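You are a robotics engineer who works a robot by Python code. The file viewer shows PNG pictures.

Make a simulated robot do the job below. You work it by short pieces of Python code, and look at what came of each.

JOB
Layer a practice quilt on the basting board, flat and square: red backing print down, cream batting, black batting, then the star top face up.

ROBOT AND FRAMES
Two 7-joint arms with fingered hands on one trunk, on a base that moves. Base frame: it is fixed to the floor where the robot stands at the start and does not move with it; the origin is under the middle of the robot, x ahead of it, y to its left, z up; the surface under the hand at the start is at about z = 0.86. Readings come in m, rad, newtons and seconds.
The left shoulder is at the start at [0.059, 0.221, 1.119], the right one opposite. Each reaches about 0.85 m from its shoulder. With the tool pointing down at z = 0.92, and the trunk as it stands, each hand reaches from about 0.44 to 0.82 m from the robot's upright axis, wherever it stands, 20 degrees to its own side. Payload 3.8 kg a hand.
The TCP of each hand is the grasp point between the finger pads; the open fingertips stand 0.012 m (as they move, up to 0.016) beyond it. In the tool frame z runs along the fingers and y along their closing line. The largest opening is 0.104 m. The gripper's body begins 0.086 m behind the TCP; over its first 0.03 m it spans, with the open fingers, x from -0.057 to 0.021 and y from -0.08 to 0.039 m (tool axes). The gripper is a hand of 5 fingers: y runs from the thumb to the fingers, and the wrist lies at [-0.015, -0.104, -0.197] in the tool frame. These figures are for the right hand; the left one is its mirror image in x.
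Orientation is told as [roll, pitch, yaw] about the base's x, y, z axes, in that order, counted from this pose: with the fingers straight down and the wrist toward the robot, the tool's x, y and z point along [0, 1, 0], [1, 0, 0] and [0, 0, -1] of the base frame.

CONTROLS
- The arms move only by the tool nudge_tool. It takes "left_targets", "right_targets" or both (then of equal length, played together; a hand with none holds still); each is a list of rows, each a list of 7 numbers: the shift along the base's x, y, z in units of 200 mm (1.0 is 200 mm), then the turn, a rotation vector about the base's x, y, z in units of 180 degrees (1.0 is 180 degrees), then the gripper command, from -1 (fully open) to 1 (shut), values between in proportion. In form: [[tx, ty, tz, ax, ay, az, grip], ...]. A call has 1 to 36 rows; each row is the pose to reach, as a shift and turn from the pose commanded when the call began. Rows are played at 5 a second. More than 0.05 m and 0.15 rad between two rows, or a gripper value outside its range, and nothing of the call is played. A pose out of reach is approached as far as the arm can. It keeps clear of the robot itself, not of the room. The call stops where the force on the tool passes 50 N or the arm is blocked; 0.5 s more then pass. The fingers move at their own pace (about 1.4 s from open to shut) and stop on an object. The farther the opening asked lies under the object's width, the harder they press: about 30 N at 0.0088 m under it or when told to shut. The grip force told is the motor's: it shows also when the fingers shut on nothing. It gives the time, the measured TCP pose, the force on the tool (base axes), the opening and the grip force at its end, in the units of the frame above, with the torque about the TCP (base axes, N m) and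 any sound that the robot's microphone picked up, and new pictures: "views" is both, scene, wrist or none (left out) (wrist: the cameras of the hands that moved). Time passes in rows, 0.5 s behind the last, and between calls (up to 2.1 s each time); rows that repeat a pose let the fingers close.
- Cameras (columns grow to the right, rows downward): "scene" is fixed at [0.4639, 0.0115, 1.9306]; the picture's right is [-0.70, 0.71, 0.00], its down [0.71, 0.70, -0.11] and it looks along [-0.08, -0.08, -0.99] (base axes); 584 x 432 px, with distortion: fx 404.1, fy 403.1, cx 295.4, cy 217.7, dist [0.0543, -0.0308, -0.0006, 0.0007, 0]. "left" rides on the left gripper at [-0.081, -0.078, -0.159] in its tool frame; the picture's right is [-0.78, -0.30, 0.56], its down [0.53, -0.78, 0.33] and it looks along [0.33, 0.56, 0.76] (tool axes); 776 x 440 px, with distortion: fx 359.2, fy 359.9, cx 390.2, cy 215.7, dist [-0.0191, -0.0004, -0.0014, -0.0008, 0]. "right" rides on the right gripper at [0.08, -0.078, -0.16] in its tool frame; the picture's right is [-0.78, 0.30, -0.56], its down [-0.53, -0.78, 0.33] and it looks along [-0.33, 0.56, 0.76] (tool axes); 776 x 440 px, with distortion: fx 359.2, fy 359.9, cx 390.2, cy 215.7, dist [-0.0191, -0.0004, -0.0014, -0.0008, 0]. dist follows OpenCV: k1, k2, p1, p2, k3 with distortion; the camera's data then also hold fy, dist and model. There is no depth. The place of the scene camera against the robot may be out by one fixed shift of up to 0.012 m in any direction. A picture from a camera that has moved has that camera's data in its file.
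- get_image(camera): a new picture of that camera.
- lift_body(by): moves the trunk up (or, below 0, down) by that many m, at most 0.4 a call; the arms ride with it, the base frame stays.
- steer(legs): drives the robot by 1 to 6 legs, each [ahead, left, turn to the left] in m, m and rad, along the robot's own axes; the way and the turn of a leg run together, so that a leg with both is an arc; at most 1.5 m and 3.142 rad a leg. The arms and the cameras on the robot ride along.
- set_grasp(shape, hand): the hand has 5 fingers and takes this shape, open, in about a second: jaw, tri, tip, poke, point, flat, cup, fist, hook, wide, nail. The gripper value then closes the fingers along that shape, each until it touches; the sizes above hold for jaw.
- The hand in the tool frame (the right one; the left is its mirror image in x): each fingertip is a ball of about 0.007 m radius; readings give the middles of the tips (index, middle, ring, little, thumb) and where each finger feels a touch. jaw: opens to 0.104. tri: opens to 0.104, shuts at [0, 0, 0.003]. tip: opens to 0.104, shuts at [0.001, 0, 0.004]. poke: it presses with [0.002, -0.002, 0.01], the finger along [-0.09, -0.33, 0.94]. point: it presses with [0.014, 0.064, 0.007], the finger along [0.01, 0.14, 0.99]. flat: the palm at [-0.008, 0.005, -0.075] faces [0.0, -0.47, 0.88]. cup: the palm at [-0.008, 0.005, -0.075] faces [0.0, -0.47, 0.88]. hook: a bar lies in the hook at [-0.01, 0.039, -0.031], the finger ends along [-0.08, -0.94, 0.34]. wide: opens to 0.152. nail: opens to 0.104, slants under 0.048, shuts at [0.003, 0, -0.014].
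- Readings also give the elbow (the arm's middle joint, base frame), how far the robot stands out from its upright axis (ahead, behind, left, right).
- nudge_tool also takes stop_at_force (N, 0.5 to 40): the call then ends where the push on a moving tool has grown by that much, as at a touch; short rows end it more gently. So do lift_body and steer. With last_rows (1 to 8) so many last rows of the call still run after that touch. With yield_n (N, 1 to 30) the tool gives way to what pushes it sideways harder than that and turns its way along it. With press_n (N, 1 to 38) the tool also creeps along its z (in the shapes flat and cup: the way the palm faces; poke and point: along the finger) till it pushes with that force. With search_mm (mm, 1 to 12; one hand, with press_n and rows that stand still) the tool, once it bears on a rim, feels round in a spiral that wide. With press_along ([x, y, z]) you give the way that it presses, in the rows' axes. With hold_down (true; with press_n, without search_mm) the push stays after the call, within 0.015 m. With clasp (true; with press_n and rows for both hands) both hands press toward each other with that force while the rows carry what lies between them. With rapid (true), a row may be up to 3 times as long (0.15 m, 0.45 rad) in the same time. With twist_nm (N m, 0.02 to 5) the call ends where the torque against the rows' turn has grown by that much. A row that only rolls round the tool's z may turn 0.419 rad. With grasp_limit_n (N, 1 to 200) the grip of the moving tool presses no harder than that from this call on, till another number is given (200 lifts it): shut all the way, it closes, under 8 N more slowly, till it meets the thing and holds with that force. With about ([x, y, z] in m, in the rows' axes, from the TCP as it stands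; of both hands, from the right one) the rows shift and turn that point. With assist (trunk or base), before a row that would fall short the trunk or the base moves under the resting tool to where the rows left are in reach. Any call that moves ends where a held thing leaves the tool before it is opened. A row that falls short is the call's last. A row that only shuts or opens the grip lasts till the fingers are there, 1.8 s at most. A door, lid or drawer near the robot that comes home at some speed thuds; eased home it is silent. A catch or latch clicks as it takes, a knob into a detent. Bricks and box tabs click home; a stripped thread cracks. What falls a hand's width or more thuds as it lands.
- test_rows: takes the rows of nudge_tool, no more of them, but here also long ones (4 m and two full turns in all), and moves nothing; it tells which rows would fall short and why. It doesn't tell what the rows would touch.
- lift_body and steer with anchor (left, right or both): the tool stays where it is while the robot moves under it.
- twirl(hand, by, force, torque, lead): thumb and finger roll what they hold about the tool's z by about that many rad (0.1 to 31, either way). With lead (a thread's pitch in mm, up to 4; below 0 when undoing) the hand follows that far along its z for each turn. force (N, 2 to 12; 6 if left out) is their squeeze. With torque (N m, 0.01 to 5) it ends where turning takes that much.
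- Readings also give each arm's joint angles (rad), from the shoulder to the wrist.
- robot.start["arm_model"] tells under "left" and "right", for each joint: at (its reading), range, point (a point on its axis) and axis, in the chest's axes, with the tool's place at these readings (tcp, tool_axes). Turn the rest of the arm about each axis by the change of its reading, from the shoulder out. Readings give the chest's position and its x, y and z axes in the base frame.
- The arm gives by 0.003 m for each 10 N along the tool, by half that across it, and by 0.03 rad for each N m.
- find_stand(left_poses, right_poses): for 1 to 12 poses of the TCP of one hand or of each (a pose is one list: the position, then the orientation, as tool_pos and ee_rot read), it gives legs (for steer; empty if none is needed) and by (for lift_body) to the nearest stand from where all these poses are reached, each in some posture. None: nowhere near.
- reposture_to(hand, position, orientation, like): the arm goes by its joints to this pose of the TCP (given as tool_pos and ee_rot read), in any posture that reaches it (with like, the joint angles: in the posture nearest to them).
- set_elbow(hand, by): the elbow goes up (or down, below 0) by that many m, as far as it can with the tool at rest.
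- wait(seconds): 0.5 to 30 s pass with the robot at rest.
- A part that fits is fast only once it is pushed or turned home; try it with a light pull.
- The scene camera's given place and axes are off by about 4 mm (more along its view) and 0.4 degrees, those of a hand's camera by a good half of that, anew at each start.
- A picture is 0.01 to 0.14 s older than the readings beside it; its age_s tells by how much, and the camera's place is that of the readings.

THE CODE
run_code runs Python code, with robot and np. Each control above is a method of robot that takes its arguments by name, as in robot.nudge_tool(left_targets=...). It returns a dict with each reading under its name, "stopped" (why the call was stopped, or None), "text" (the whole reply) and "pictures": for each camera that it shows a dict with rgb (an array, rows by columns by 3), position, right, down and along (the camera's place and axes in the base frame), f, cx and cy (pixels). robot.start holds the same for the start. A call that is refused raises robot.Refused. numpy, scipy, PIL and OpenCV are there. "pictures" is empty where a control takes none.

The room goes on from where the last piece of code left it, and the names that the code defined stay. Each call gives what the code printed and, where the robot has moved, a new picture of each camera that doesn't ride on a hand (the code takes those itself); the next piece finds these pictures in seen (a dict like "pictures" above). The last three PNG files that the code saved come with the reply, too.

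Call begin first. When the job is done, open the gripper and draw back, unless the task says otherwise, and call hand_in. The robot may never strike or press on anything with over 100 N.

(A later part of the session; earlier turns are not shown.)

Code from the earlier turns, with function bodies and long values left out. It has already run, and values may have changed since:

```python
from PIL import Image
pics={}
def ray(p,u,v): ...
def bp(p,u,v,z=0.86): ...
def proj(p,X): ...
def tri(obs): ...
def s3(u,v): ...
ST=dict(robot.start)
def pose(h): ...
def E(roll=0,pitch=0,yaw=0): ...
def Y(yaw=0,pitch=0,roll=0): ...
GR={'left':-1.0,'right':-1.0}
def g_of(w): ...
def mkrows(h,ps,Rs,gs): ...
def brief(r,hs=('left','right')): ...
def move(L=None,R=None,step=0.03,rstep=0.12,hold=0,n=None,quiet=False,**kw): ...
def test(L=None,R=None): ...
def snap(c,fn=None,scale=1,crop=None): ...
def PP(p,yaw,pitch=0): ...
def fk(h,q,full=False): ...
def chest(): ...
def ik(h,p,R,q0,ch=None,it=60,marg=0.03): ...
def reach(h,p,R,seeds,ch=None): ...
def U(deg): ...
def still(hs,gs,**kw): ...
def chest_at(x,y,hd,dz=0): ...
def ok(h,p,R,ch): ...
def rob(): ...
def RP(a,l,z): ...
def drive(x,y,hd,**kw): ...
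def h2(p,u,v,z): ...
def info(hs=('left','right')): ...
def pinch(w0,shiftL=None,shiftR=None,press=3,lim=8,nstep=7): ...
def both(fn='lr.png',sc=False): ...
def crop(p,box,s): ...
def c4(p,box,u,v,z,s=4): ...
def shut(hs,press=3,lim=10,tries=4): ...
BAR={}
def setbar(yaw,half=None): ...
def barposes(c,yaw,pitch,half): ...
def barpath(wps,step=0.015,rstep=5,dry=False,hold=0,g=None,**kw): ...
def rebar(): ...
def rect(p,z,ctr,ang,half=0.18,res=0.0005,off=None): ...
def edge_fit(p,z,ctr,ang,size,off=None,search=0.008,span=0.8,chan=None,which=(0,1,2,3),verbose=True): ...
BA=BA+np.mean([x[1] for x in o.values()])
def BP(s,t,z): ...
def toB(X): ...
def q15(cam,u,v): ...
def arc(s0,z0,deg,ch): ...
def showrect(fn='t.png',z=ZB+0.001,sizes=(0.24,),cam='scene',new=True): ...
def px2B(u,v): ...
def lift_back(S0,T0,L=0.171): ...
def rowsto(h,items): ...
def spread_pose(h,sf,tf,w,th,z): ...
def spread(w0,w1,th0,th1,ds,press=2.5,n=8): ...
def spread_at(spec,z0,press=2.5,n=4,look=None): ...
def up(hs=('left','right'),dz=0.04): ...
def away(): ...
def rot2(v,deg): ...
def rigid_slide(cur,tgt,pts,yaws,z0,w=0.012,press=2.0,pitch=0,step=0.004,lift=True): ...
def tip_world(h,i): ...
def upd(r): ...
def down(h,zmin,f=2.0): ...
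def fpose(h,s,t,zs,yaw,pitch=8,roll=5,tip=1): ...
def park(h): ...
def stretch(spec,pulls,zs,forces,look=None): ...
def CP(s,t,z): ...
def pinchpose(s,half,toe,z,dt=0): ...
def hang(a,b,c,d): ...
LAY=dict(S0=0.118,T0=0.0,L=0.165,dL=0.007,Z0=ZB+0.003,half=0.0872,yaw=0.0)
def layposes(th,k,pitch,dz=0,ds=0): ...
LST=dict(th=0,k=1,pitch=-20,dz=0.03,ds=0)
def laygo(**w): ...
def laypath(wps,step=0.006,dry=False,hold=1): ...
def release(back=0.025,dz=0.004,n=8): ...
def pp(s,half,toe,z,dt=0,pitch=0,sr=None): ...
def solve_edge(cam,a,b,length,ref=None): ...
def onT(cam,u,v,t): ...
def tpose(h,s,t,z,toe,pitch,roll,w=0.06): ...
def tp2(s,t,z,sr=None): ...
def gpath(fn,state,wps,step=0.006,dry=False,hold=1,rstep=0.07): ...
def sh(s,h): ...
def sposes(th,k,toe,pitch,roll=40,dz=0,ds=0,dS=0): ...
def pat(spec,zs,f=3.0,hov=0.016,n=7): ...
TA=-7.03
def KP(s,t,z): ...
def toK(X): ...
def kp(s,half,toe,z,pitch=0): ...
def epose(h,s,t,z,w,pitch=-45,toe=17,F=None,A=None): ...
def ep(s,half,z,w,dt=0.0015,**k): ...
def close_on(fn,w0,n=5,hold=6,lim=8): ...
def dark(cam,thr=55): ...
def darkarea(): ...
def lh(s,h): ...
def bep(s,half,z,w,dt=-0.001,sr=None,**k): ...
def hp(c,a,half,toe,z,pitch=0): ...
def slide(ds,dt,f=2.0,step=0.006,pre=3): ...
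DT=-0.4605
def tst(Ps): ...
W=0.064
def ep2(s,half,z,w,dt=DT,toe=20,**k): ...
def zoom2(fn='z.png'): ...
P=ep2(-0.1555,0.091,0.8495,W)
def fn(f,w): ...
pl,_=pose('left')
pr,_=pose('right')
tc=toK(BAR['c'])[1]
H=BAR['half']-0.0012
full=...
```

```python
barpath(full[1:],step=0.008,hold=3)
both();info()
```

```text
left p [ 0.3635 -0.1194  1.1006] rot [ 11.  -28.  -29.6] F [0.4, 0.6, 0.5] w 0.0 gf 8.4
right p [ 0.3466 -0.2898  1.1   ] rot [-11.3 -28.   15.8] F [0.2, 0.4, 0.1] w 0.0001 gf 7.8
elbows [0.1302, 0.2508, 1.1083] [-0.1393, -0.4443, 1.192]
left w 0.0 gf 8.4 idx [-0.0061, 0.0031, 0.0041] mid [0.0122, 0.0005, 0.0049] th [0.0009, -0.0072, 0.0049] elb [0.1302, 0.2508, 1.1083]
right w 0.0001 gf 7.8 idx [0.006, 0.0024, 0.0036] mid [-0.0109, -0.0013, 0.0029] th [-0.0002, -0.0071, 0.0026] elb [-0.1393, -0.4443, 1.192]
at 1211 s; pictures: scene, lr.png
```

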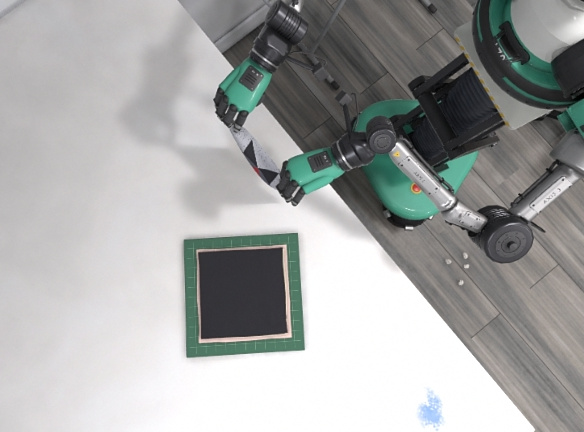

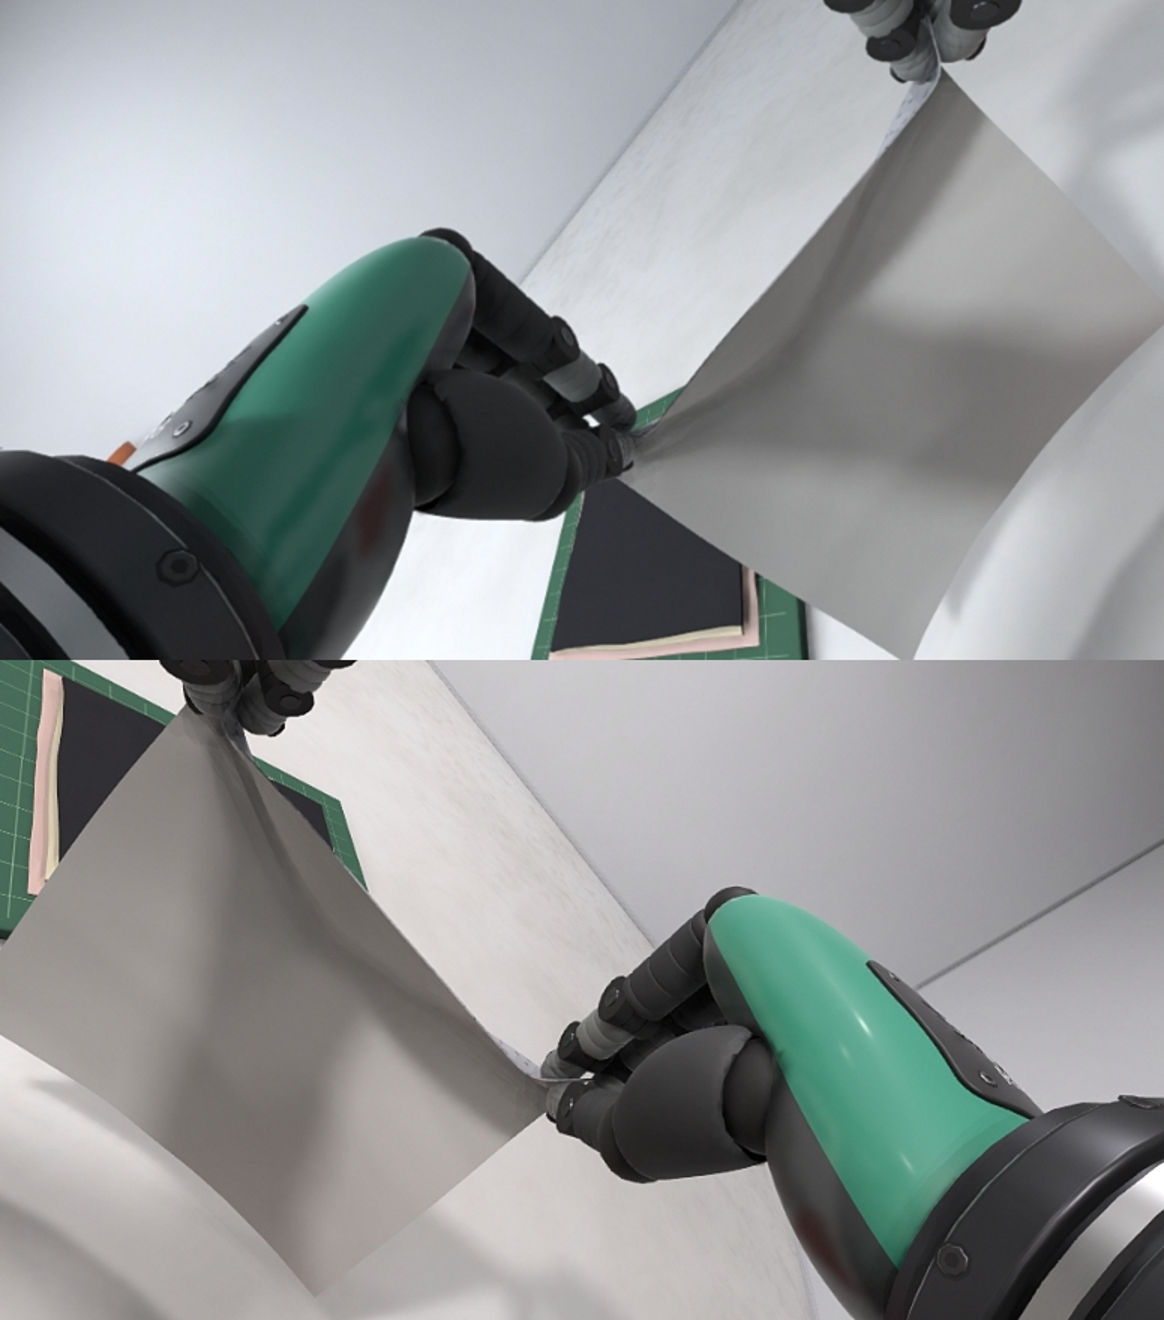

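```python
barpath([dict(c=BAR['c']+[0,0,0.015])],step=0.005)
drive(-0.12,0.04,-17.5)
r=upd(robot.lift_body(by=-0.08,anchor='both')); print(r['stopped'],pose('left')[0],pose('right')[0],ST['left_elbow'],ST['right_elbow'])
both()
```

```text
left p [ 0.3649 -0.1207  1.113 ] rot [ 11.  -28.  -29.6] F [-0.4, 0.5, 0.0] w 0.0 gf 8.1
right p [ 0.3423 -0.2892  1.115 ] rot [-11.3 -28.   15.8] F [-0.4, 0.1, 0.7] w 0.0001 gf 8.0
elbows [0.1333, 0.2501, 1.1173] [-0.1409, -0.4487, 1.1942]
robot (array([-0.1186,  0.0377,  0.    ]), np.float64(-18.105466326134014)) None
None [ 0.4857 -0.1145  1.1165] [ 0.462  -0.2831  1.1167] [0.2857, 0.2335, 1.0592] [0.0001, -0.4507, 1.1369]
at 1216 s; pictures: scene, lr.png
```

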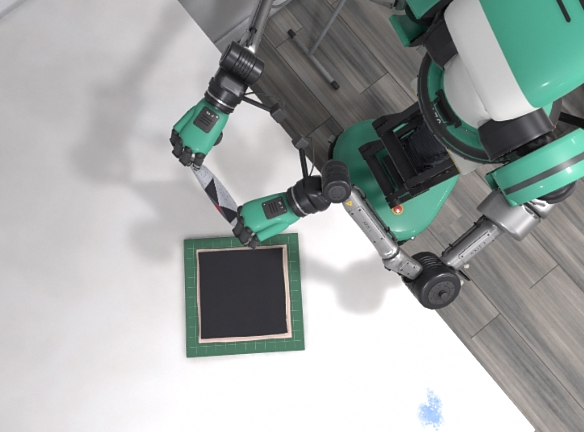

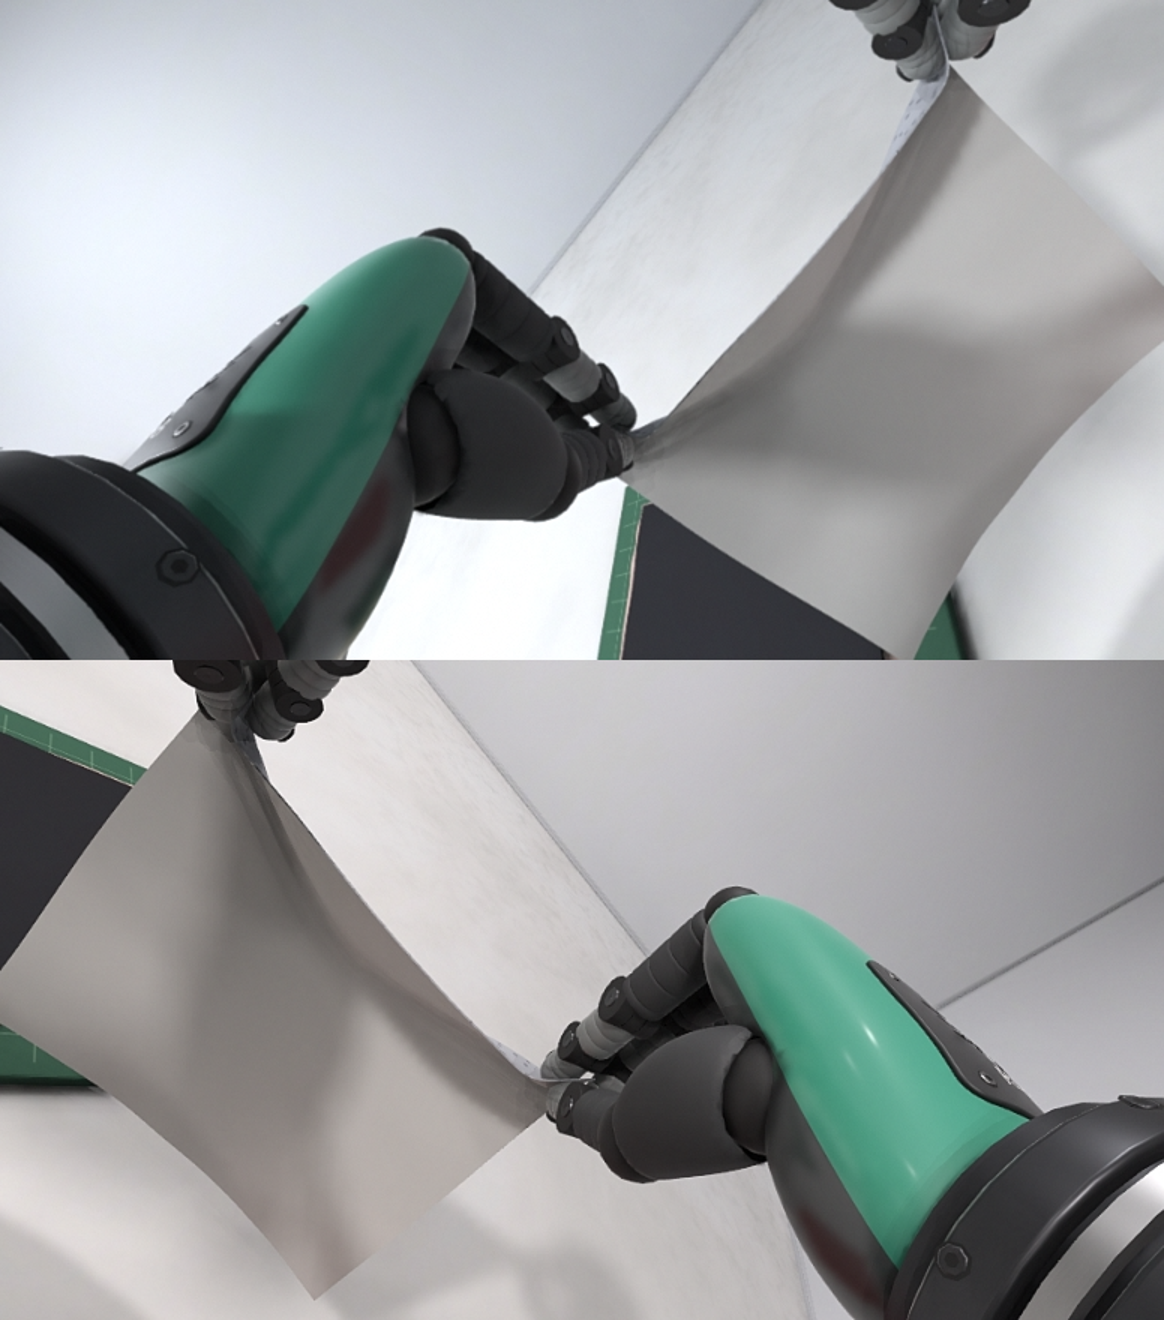

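```python
drive(-0.003,0.048,-15)
rebar(); print(BAR['half'],BAR['pitch'])
barpath([dict(c=BP(0.095,-0.003,1.10),yaw=BA,pitch=-22)],step=0.008,rstep=1.5,dry=True)
print([ST[k] for k in ST if 'joint' in k])
```

```text
robot (array([-0.0026,  0.0492,  0.    ]), np.float64(-14.839606893888321)) None
bar [ 0.6015 -0.157   1.1157] -3.79443686081579 [ -0.1024 -29.9555  -3.7909] [ -0.1302 -29.6052  -3.798 ] 0.08572530256581191
0.08555040345727506 -30
every row is in reach
[[1.377, 0.379, -0.887, 1.824, 0.319, -1.548, 0.709], [1.679, 0.888, -1.223, 1.758, 1.052, -0.862, 0.389], [2.618, -1.571], [3.142, -2.094]]
at 1219 s; pictures: scene
```

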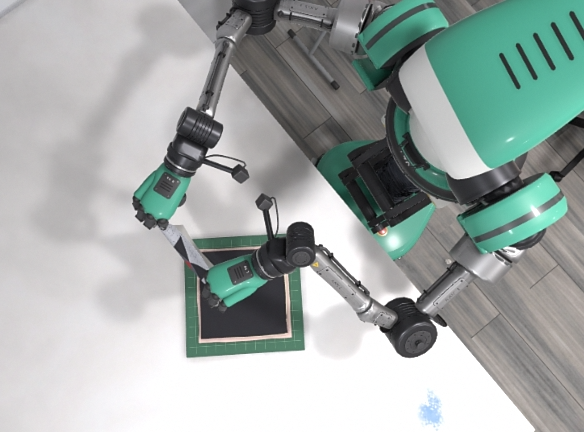

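```python
barpath([dict(c=BP(0.095,-0.003,1.10),yaw=BA,pitch=-22)],step=0.008,rstep=1.5,hold=4)
upd(robot.wait(seconds=1.5))
both()
print([ST[k] for k in ST if 'joint' in k][:2])
```

```text
left p [ 0.7351 -0.0383  1.0989] rot [  7.8 -20.6 -63.1] F [0.8, 0.3, -0.1] w 0.0 gf 7.3
right p [ 0.621  -0.1647  1.1004] rot [ -7.8 -20.6 -20.2] F [-0.1, 0.5, 0.9] w 0.0001 gf 8.3
elbows [0.3981, 0.259, 1.1007] [0.2474, -0.3217, 1.1657]
[[1.492, 0.36, -0.665, 1.033, 1.194, -1.136, -0.471], [1.785, 0.358, -1.335, 1.506, 0.628, -1.555, 1.101]]
at 1228 s; pictures: scene, lr.png
```

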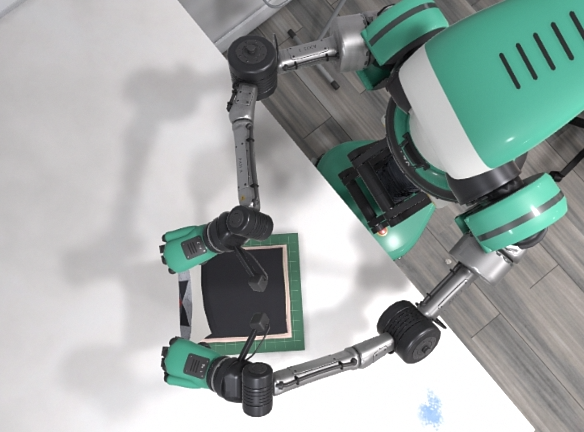

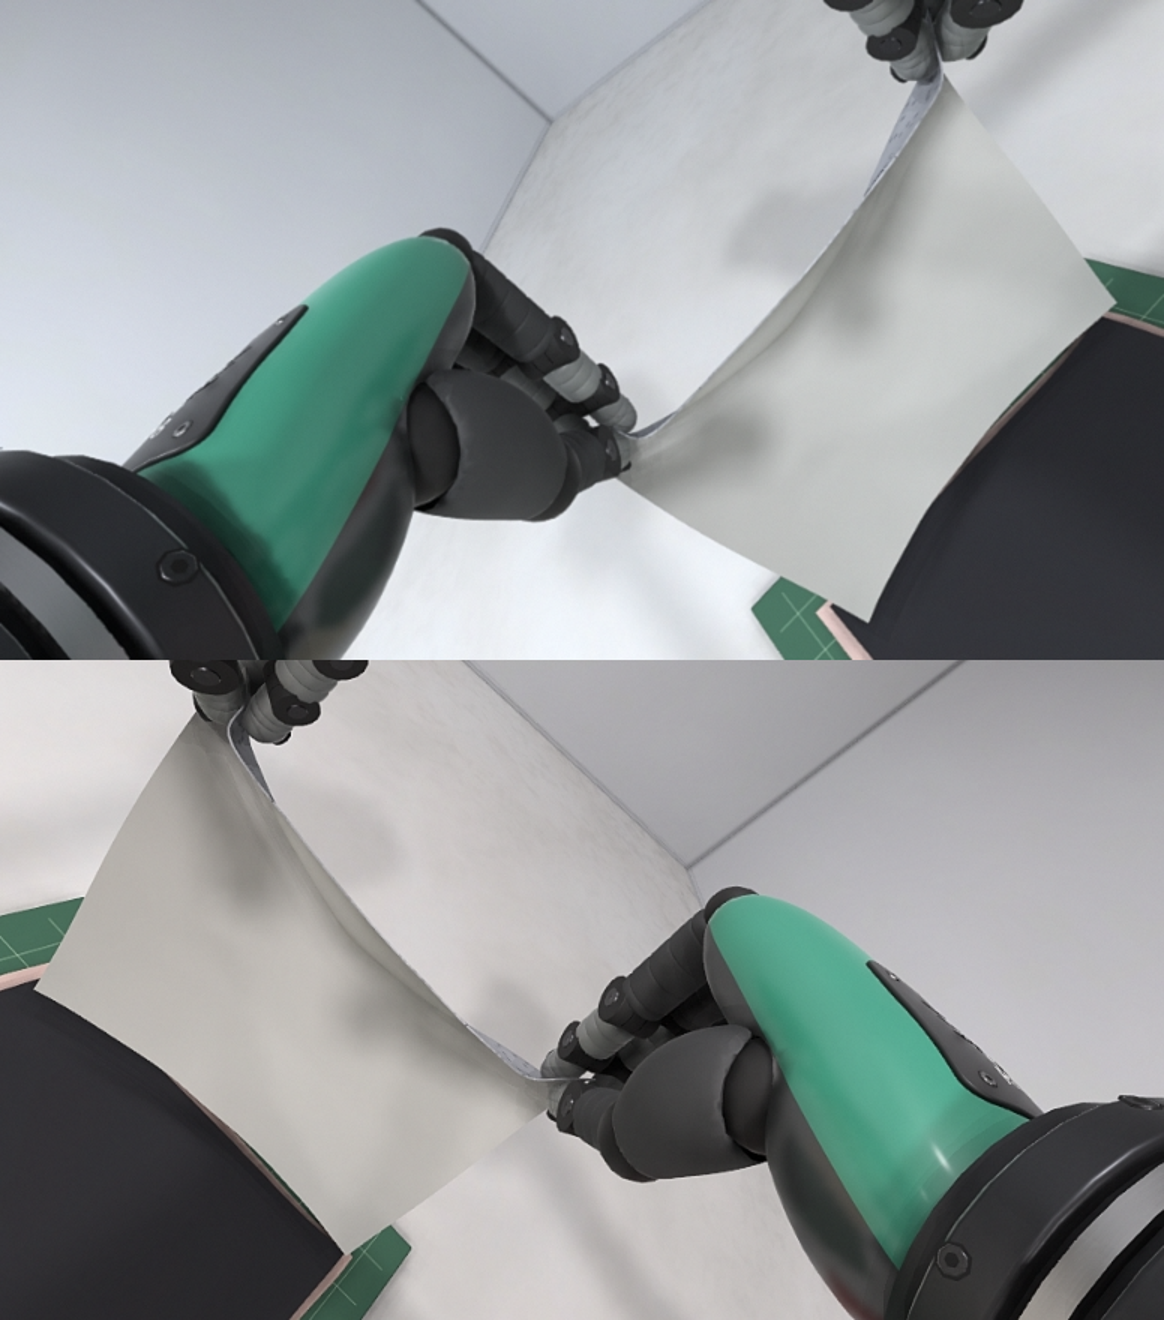

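```python
FL,FR=hang((872,624),(1117,302),(34,990),(345,1256))
M=tri([q15('left',985,437),q15('right',225,1122)]);print('mid-ish',toB(M))
print(LAY,LST)
```

```text
FL rel bar s -0.0206 t 0.0922 z -0.1895 board [0.0749 0.0884 0.9101]
FR rel bar s -0.0046 t -0.1001 z -0.1824 board [ 0.0909 -0.1038  0.9172]
edge yaw rel bar 4.76 rel board 4.76 len 0.1930
mid-ish [ 0.0827 -0.0139  0.9377]
{'S0': 0.111, 'T0': -0.002, 'L': 0.205, 'dL': 0.0, 'Z0': 0.875, 'half': 0.0925, 'yaw': 0.0} {'th': np.float64(80.23822522495776), 'k': np.float64(0.9206469028947184), 'pitch': -30, 'dz': 0, 'ds': 0}
at 1228 s; pictures: none, as the robot has not moved
```

```python
LAY.update(S0=0.105,T0=-0.002,L=0.186,dL=0.003,Z0=0.877,half=0.0865,yaw=0.0)
LST.update(th=0,k=1.0,pitch=-22,dz=0.035,ds=-0.01)
laygo()
laypath([dict(pitch=-10,dz=0.02)],dry=True)
```

```text
left p [ 0.7356 -0.0353  1.0998] rot [  8.8 -20.4 -63.9] F [-0.1, -0.8, 0.1] w 0.0 gf 8.6
right p [ 0.6215 -0.1634  1.0968] rot [ -6.9 -20.9 -20.7] F [1.0, 0.1, 0.1] w 0.0001 gf 7.9
every row is in reach
at 1229 s; pictures: scene
```

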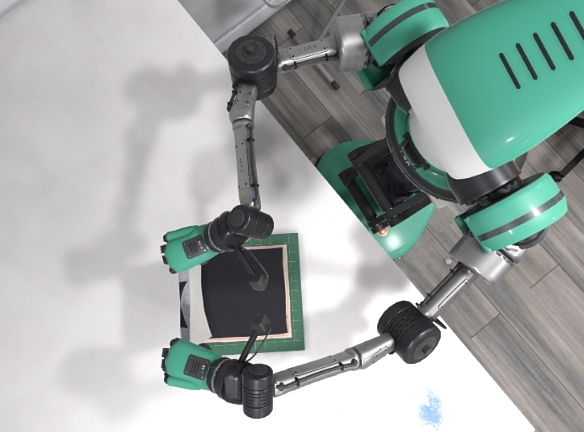

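```python
laypath([dict(pitch=-16,dz=0.028),dict(pitch=-10,dz=0.02)],step=0.003,hold=4)
upd(robot.wait(seconds=1.0))
both()
print([ST[k] for k in ST if 'joint' in k][:2])
```

```text
left p [ 0.7366 -0.0354  1.0831] rot [  4.5  -8.9 -62.2] F [-0.7, -0.6, 0.6] w 0.0 gf 7.8
right p [ 0.621  -0.1651  1.0812] rot [ -2.8  -9.9 -21.7] F [-0.4, 0.5, -0.6] w 0.0001 gf 7.5
{'th': 0, 'k': 1.0, 'pitch': -10, 'dz': 0.02, 'ds': -0.01} [array([0.0951, 0.0846, 1.0831]), array([ 0.0954, -0.0891,  1.0812])]
[[1.655, 0.229, -0.726, 0.707, 1.183, -1.281, -0.541], [1.751, 0.335, -1.257, 1.389, 0.778, -1.553, 1.038]]
at 1232 s; pictures: scene, lr.png
```

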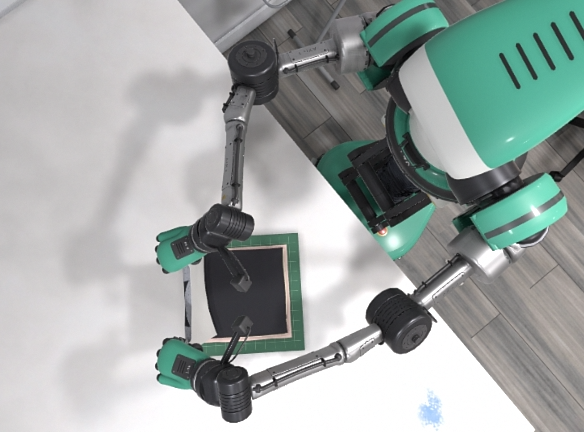

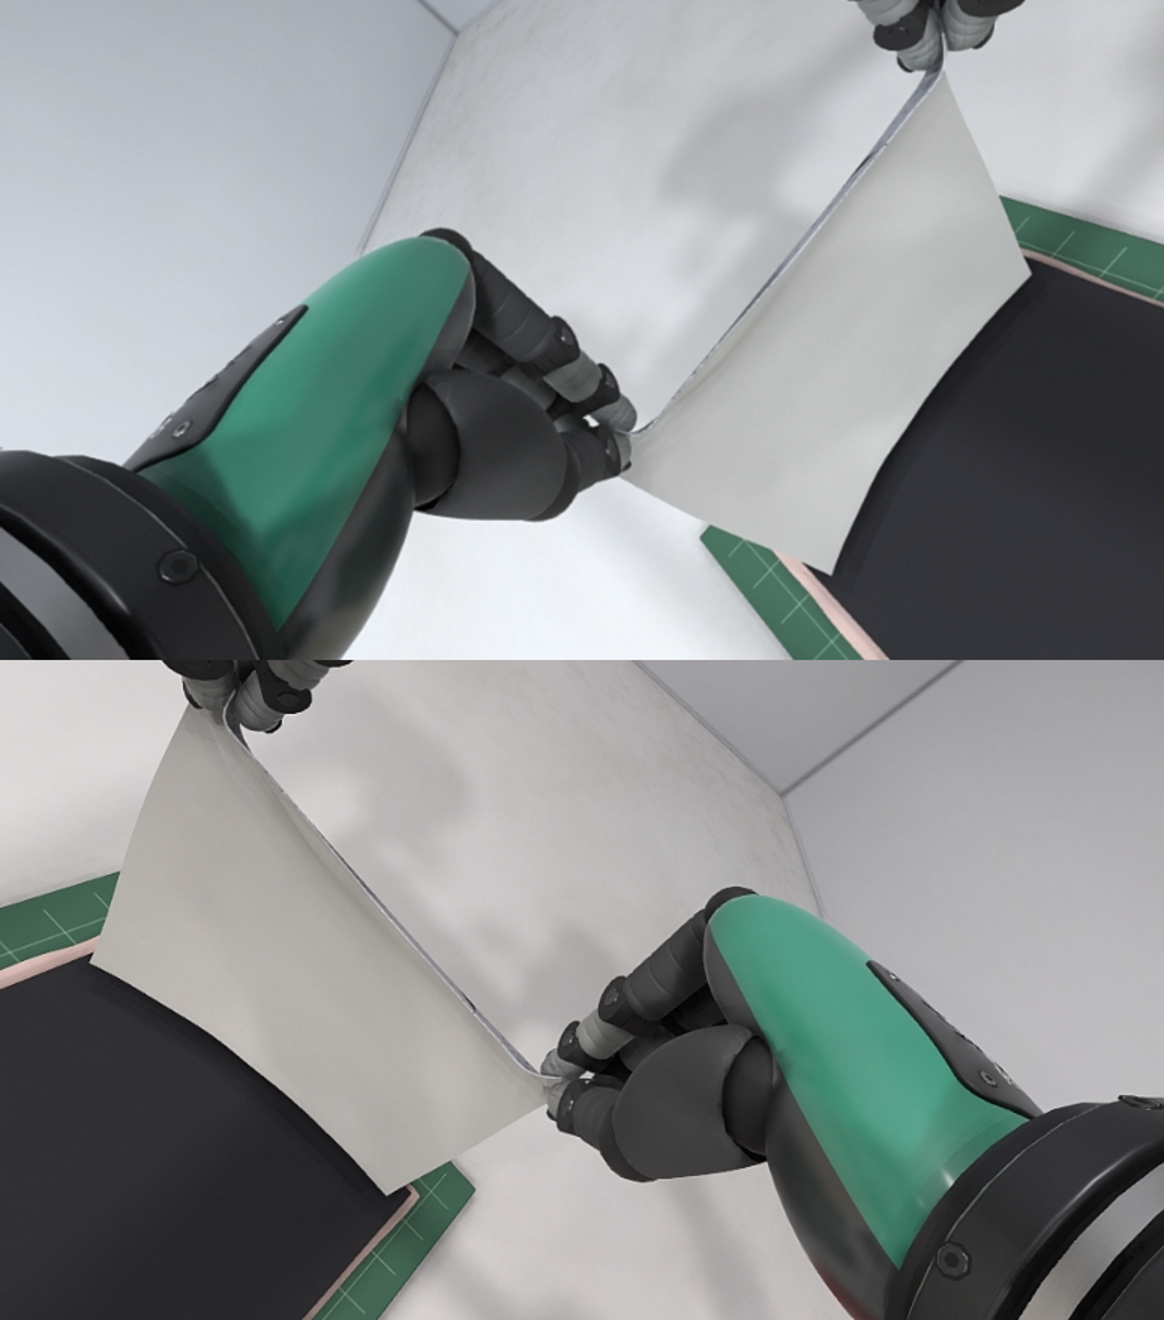

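```python
BAR['yaw']=BA
FL,FR=hang((832,575),(1032,273),(90,963),(387,1196))
for z in (0.890,0.894,0.898):
    print(z,[np.round(toB(bp(*q15('left',*q),z)),4).tolist() for q in((832,575),(880,468),(945,372),(1032,273))])
    print(z,[np.round(toB(bp(*q15('right',*q),z)),4).tolist() for q in((90,963),(205,1032),(300,1110),(387,1196))])
```

```text
FL rel bar s -0.0283 t 0.0999 z -0.1957 board [0.0668 0.0976 0.8864]
FR rel bar s 0.0014 t -0.0984 z -0.1980 board [ 0.0965 -0.1007  0.8841]
edge yaw rel bar 8.52 rel board 8.52 len 0.2005
0.89 [[0.0621, 0.0971, 0.89], [0.0814, 0.0354, 0.89], [0.0903, -0.0284, 0.89], [0.0912, -0.0977, 0.89]]
0.89 [[0.0694, 0.0962, 0.89], [0.0871, 0.0365, 0.89], [0.0952, -0.0288, 0.89], [0.0973, -0.1, 0.89]]
0.894 [[0.0609, 0.0963, 0.894], [0.08, 0.0353, 0.894], [0.0888, -0.0277, 0.894], [0.0897, -0.0961, 0.894]]
0.894 [[0.0682, 0.0945, 0.894], [0.0856, 0.0355, 0.894], [0.0937, -0.029, 0.894], [0.0957, -0.0993, 0.894]]
0.898 [[0.0598, 0.0955, 0.898], [0.0786, 0.0353, 0.898], [0.0873, -0.0269, 0.898], [0.0882, -0.0946, 0.898]]
0.898 [[0.067, 0.0929, 0.898], [0.0842, 0.0346, 0.898], [0.0921, -0.0291, 0.898], [0.0941, -0.0986, 0.898]]
at 1232 s; pictures: none, as the robot has not moved
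```

```python
def tl(**w):
    s=dict(LST);s.update(w);P=layposes(**s)
    print(w,LAY['yaw'],robot.test_rows(**{h+'_targets':mkrows(h,[P[i][0]],[P[i][1]],[GR[h]]) for i,h in enumerate(('left','right'))})['text'].split('\nleft fingertips')[0])
for yw in (0,-4):
    LAY['yaw']=yw
    for pt in (-10,-16,-22):
        tl(ds=0.023,pitch=pt,dz=0.02); tl(ds=0.023,pitch=pt,dz=0.005)
LAY['yaw']=0.0
```

```text
{'ds': 0.023, 'pitch': -10, 'dz': 0.02} 0 left hand would fall short: row 1 (row 1: the arm is stretched; short by 0.01 m and 0.0 rad; no clear posture reaches the last pose from here; it does with the base 0.1 m ahead and 0.0 to the left; it does with the tool turned by [0.244, -0.454, 0.087] rad about the base axes; with assist the robot looks for a place from which the rows are in reach)
{'ds': 0.023, 'pitch': -10, 'dz': 0.005} 0 left hand would fall short: row 1 (row 1: the arm is stretched; short by 0.008 m and 0.0 rad; the last pose is in reach with the trunk moved by -0.05 m; with assist the robot looks for a place from which the rows are in reach)
{'ds': 0.023, 'pitch': -16, 'dz': 0.02} 0 every row is in reach
{'ds': 0.023, 'pitch': -16, 'dz': 0.005} 0 every row is in reach
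{'ds': 0.023, 'pitch': -22, 'dz': 0.02} 0 every row is in reach
{'ds': 0.023, 'pitch': -22, 'dz': 0.005} 0 every row is in reach
{'ds': 0.023, 'pitch': -10, 'dz': 0.02} -4 left hand would fall short: row 1 (row 1: the arm is stretched; short by 0.02 m and 0.035 rad; no clear posture reaches the last pose from here; it does with the base 0.1 m ahead and 0.0 to the left; it does with the tool turned by [0.209, -0.471, 0.087] rad about the base axes; with assist the robot looks for a place from which the rows are in reach)
{'ds': 0.023, 'pitch': -10, 'dz': 0.005} -4 left hand would fall short: row 1 (row 1: the arm is stretched; short by 0.019 m and 0.035 rad; no clear posture reaches the last pose from here; it does with the base 0.1 m ahead and 0.0 to the left; it does with the tool turned by [0.209, -0.471, 0.087] rad about the base axes; with assist the robot looks for a place from which the rows are in reach)
{'ds': 0.023, 'pitch': -16, 'dz': 0.02} -4 left hand would fall short: row 1 (row 1: the arm is stretched; short by 0.003 m and 0.0 rad; the last pose is in reach with the trunk moved by -0.05 m; with assist the robot looks for a place from which the rows are in reach)
{'ds': 0.023, 'pitch': -16, 'dz': 0.005} -4 every row is in reach
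{'ds': 0.023, 'pitch': -22, 'dz': 0.02} -4 every row is in reach
{'ds': 0.023, 'pitch': -22, 'dz': 0.005} -4 every row is in reach
at 1232 s; pictures: scene
```

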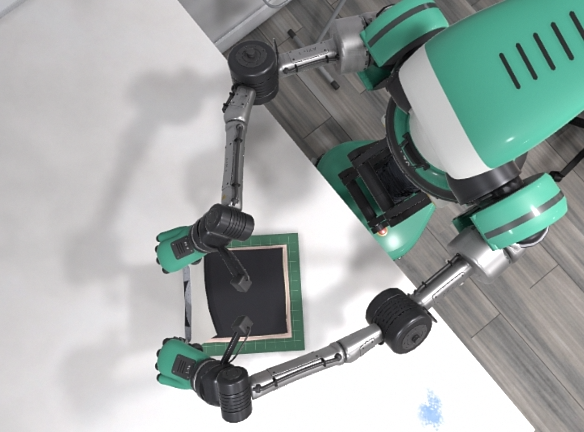

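```python
LAY.update(T0=-0.003,yaw=-3.0,dL=0.002)
LST.update(pitch=-20,dz=0.02,ds=0.02)
P=layposes(**LST); move(L=P[0],R=P[1],step=0.004,rstep=0.025,hold=4)
upd(robot.wait(seconds=1.0))
both()
```

```text
left p [ 0.761  -0.0592  1.0852] rot [  7.4 -18.4 -65.7] F [-0.3, -0.8, -0.1] w 0.0 gf 7.8
right p [ 0.6398 -0.1814  1.0809] rot [ -6.1 -18.8 -23.9] F [-0.2, -0.4, 0.1] w 0.0001 gf 8.3
at 1236 s; pictures: scene, lr.png
```

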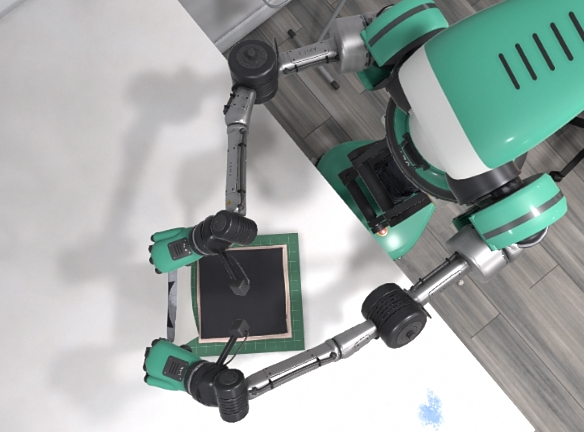

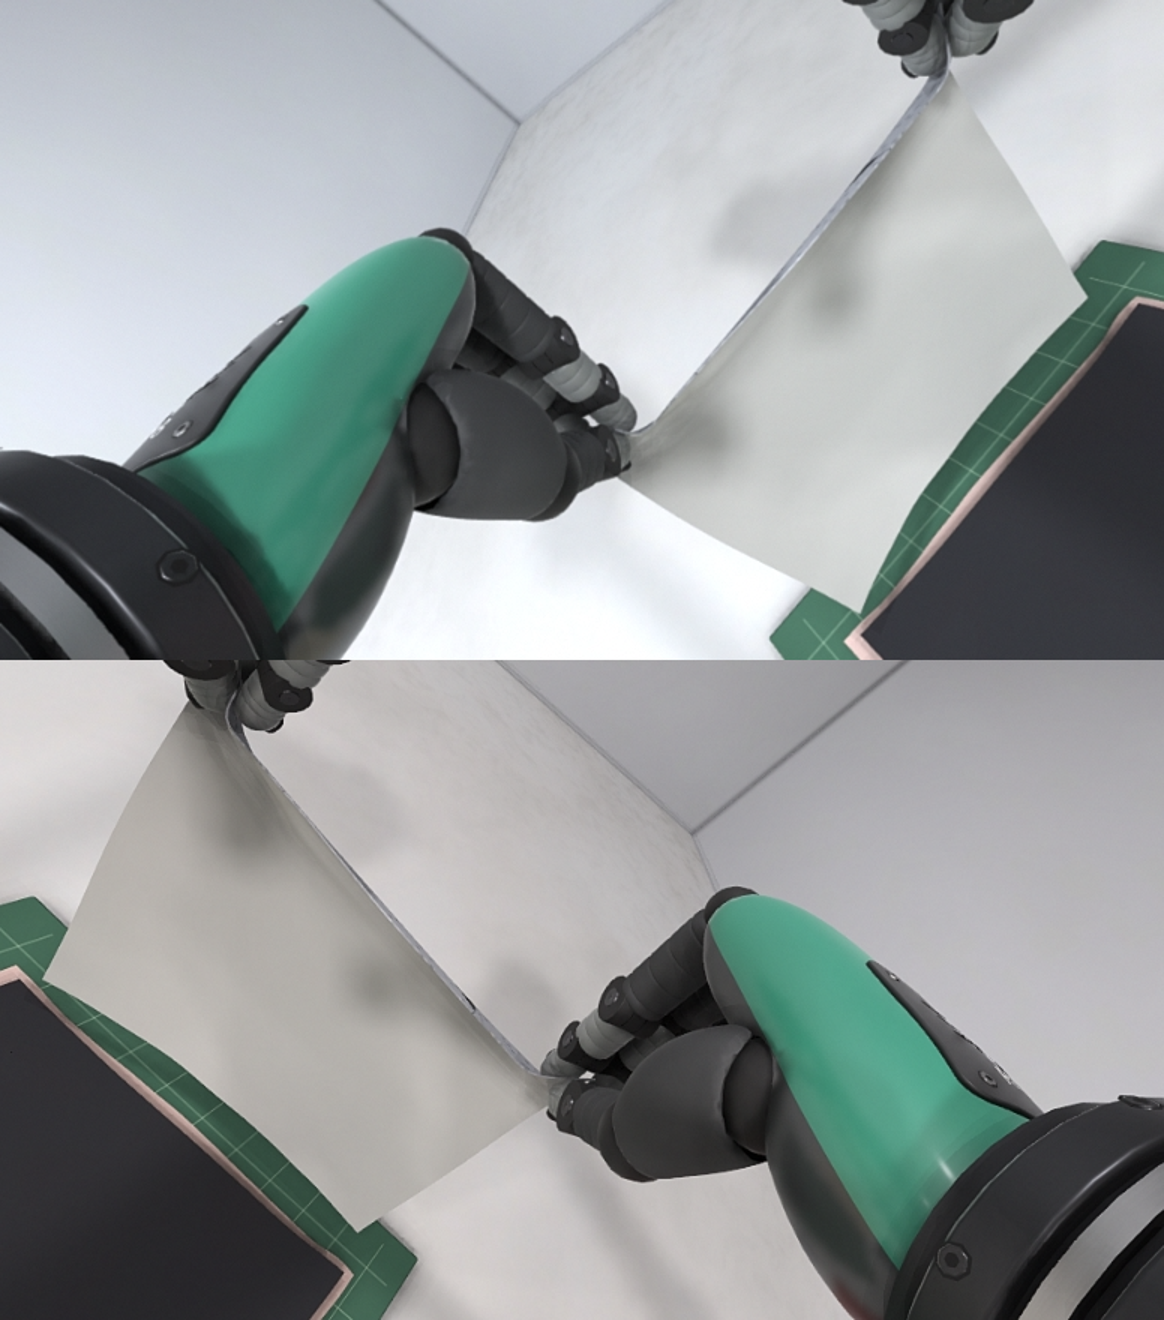

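```python
BAR['yaw']=BA-3
FL,FR=hang((861,615),(1087,297),(43,978),(357,1233))
print('black FL',toB(tri([q15('left',861,637),q15('right',21,980)])),'FR',toB(tri([q15('left',1139,304),q15('right',344,1274)])))
print([toB(pose(h)[0]) for h in('left','right')])
```

```text
FL rel bar s -0.0205 t 0.0984 z -0.1899 board [0.1094 0.0965 0.8932]
FR rel bar s 0.0034 t -0.0962 z -0.1880 board [ 0.1231 -0.0991  0.8951]
edge yaw rel bar 7.00 rel board 4.00 len 0.1961
black FL [0.1112 0.1084 0.8727] FR [ 0.1108 -0.1111  0.8779]
[array([0.1292, 0.0831, 1.0852]), array([ 0.1203, -0.0888,  1.0811])]
at 1236 s; pictures: none, as the robot has not moved
```

```python
LAY.update(S0=0.104,L=0.190,Z0=0.877,dL=0.0025)
LST.update(lh(0.125,0.206))
laypath([lh(0.124,0.190),lh(0.119,0.186),lh(0.108,0.1835),lh(0.095,0.181)],step=0.002,hold=2)
both()
```

```text
left p [ 0.7403 -0.0384  1.0589] rot [  8.1 -18.6 -66.4] F [-0.9, 0.2, 0.1] w 0.0 gf 8.0
right p [ 0.6185 -0.162   1.0577] rot [ -6.2 -19.1 -23.8] F [0.5, -0.2, 0.3] w 0.0001 gf 8.2
{'th': np.float64(2.8466169158161043), 'k': np.float64(0.9538085198407359), 'pitch': -20, 'dz': 0, 'ds': 0} [array([0.0999, 0.0848, 1.0589]), array([ 0.0914, -0.0885,  1.0577])]
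at 1241 s; pictures: scene, lr.png
```

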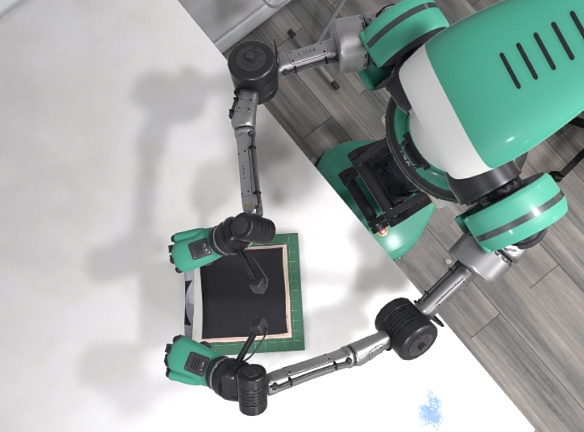

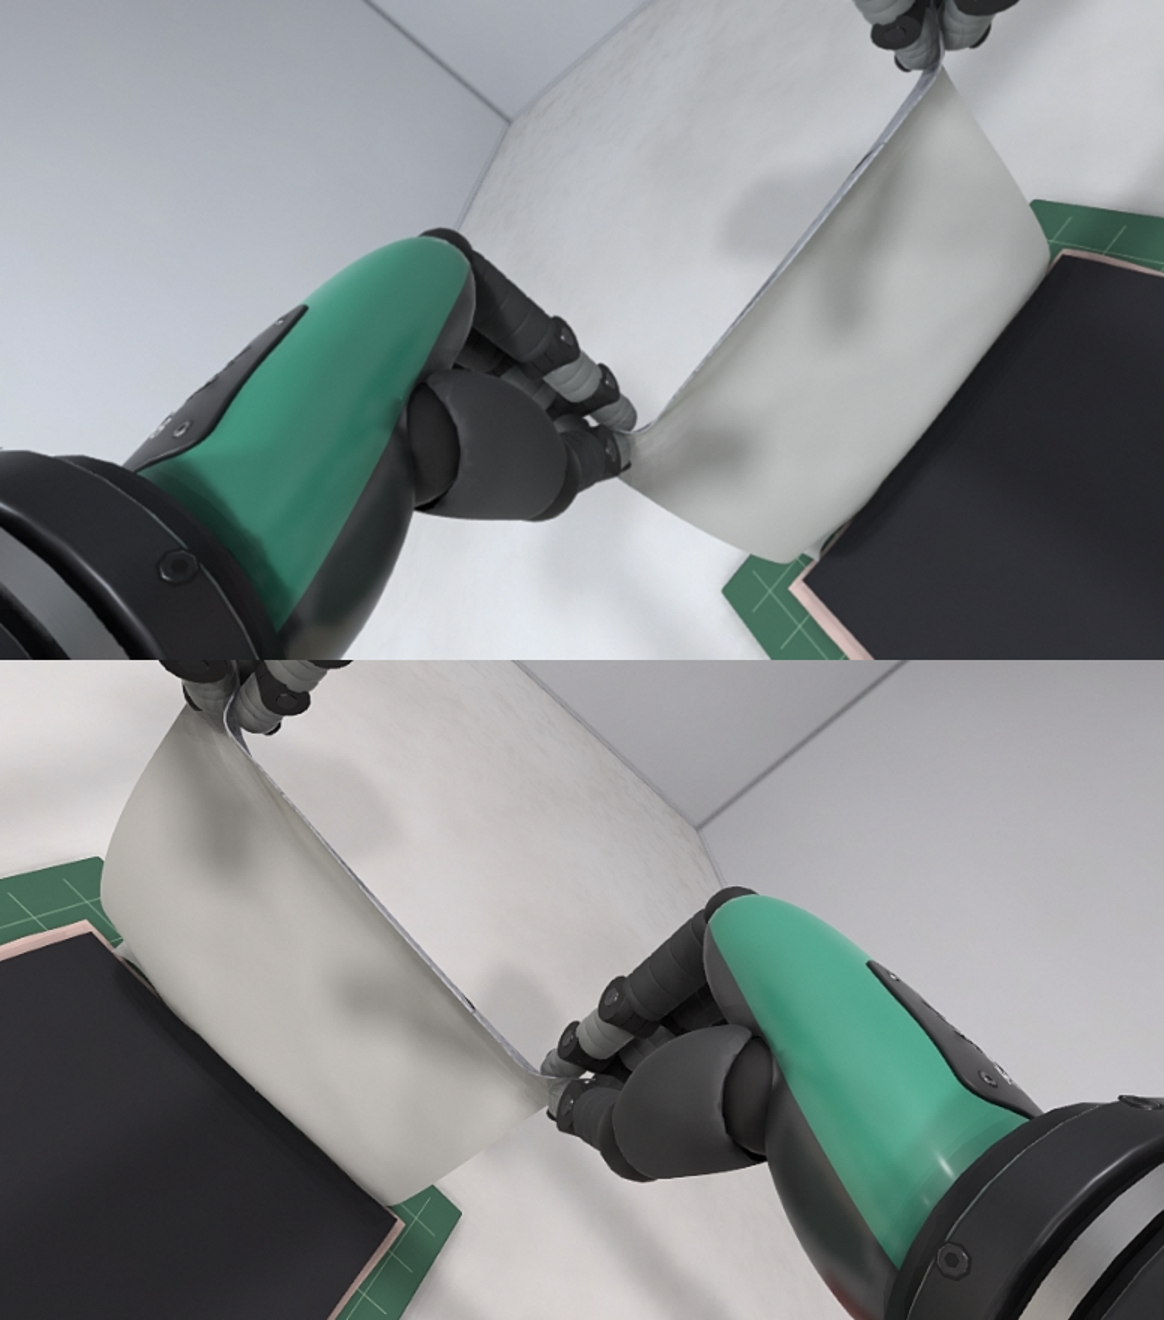

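```python
def zc(fn='z.png',a=(480,310,600,410),b=(30,130,150,230)):
    A=pics['left']['rgb'][a[1]:a[3],a[0]:a[2]];B=pics['right']['rgb'][b[1]:b[3],b[0]:b[2]]
    Image.fromarray(np.concatenate([A,B],1)).resize((1440,600),Image.BICUBIC).save(fn)
zc('z0.png')
LAY['yaw']=-1.5
LST.update(lh(0.080,0.179));P=layposes(**LST); move(L=P[0],R=P[1],step=0.002,hold=2)
both();zc('z.png',a=(460,290,580,390),b=(50,110,170,210))
```

```text
left p [ 0.7255 -0.0273  1.0563] rot [  8.1 -18.7 -64.9] F [-0.5, -0.6, -0.7] w 0.0 gf 9.1
right p [ 0.607  -0.1537  1.0539] rot [ -6.2 -19.2 -22.2] F [-0.2, 0.8, 0.2] w 0.0001 gf 8.0
at 1244 s; pictures: scene, z0.png, lr.png, z.png
```

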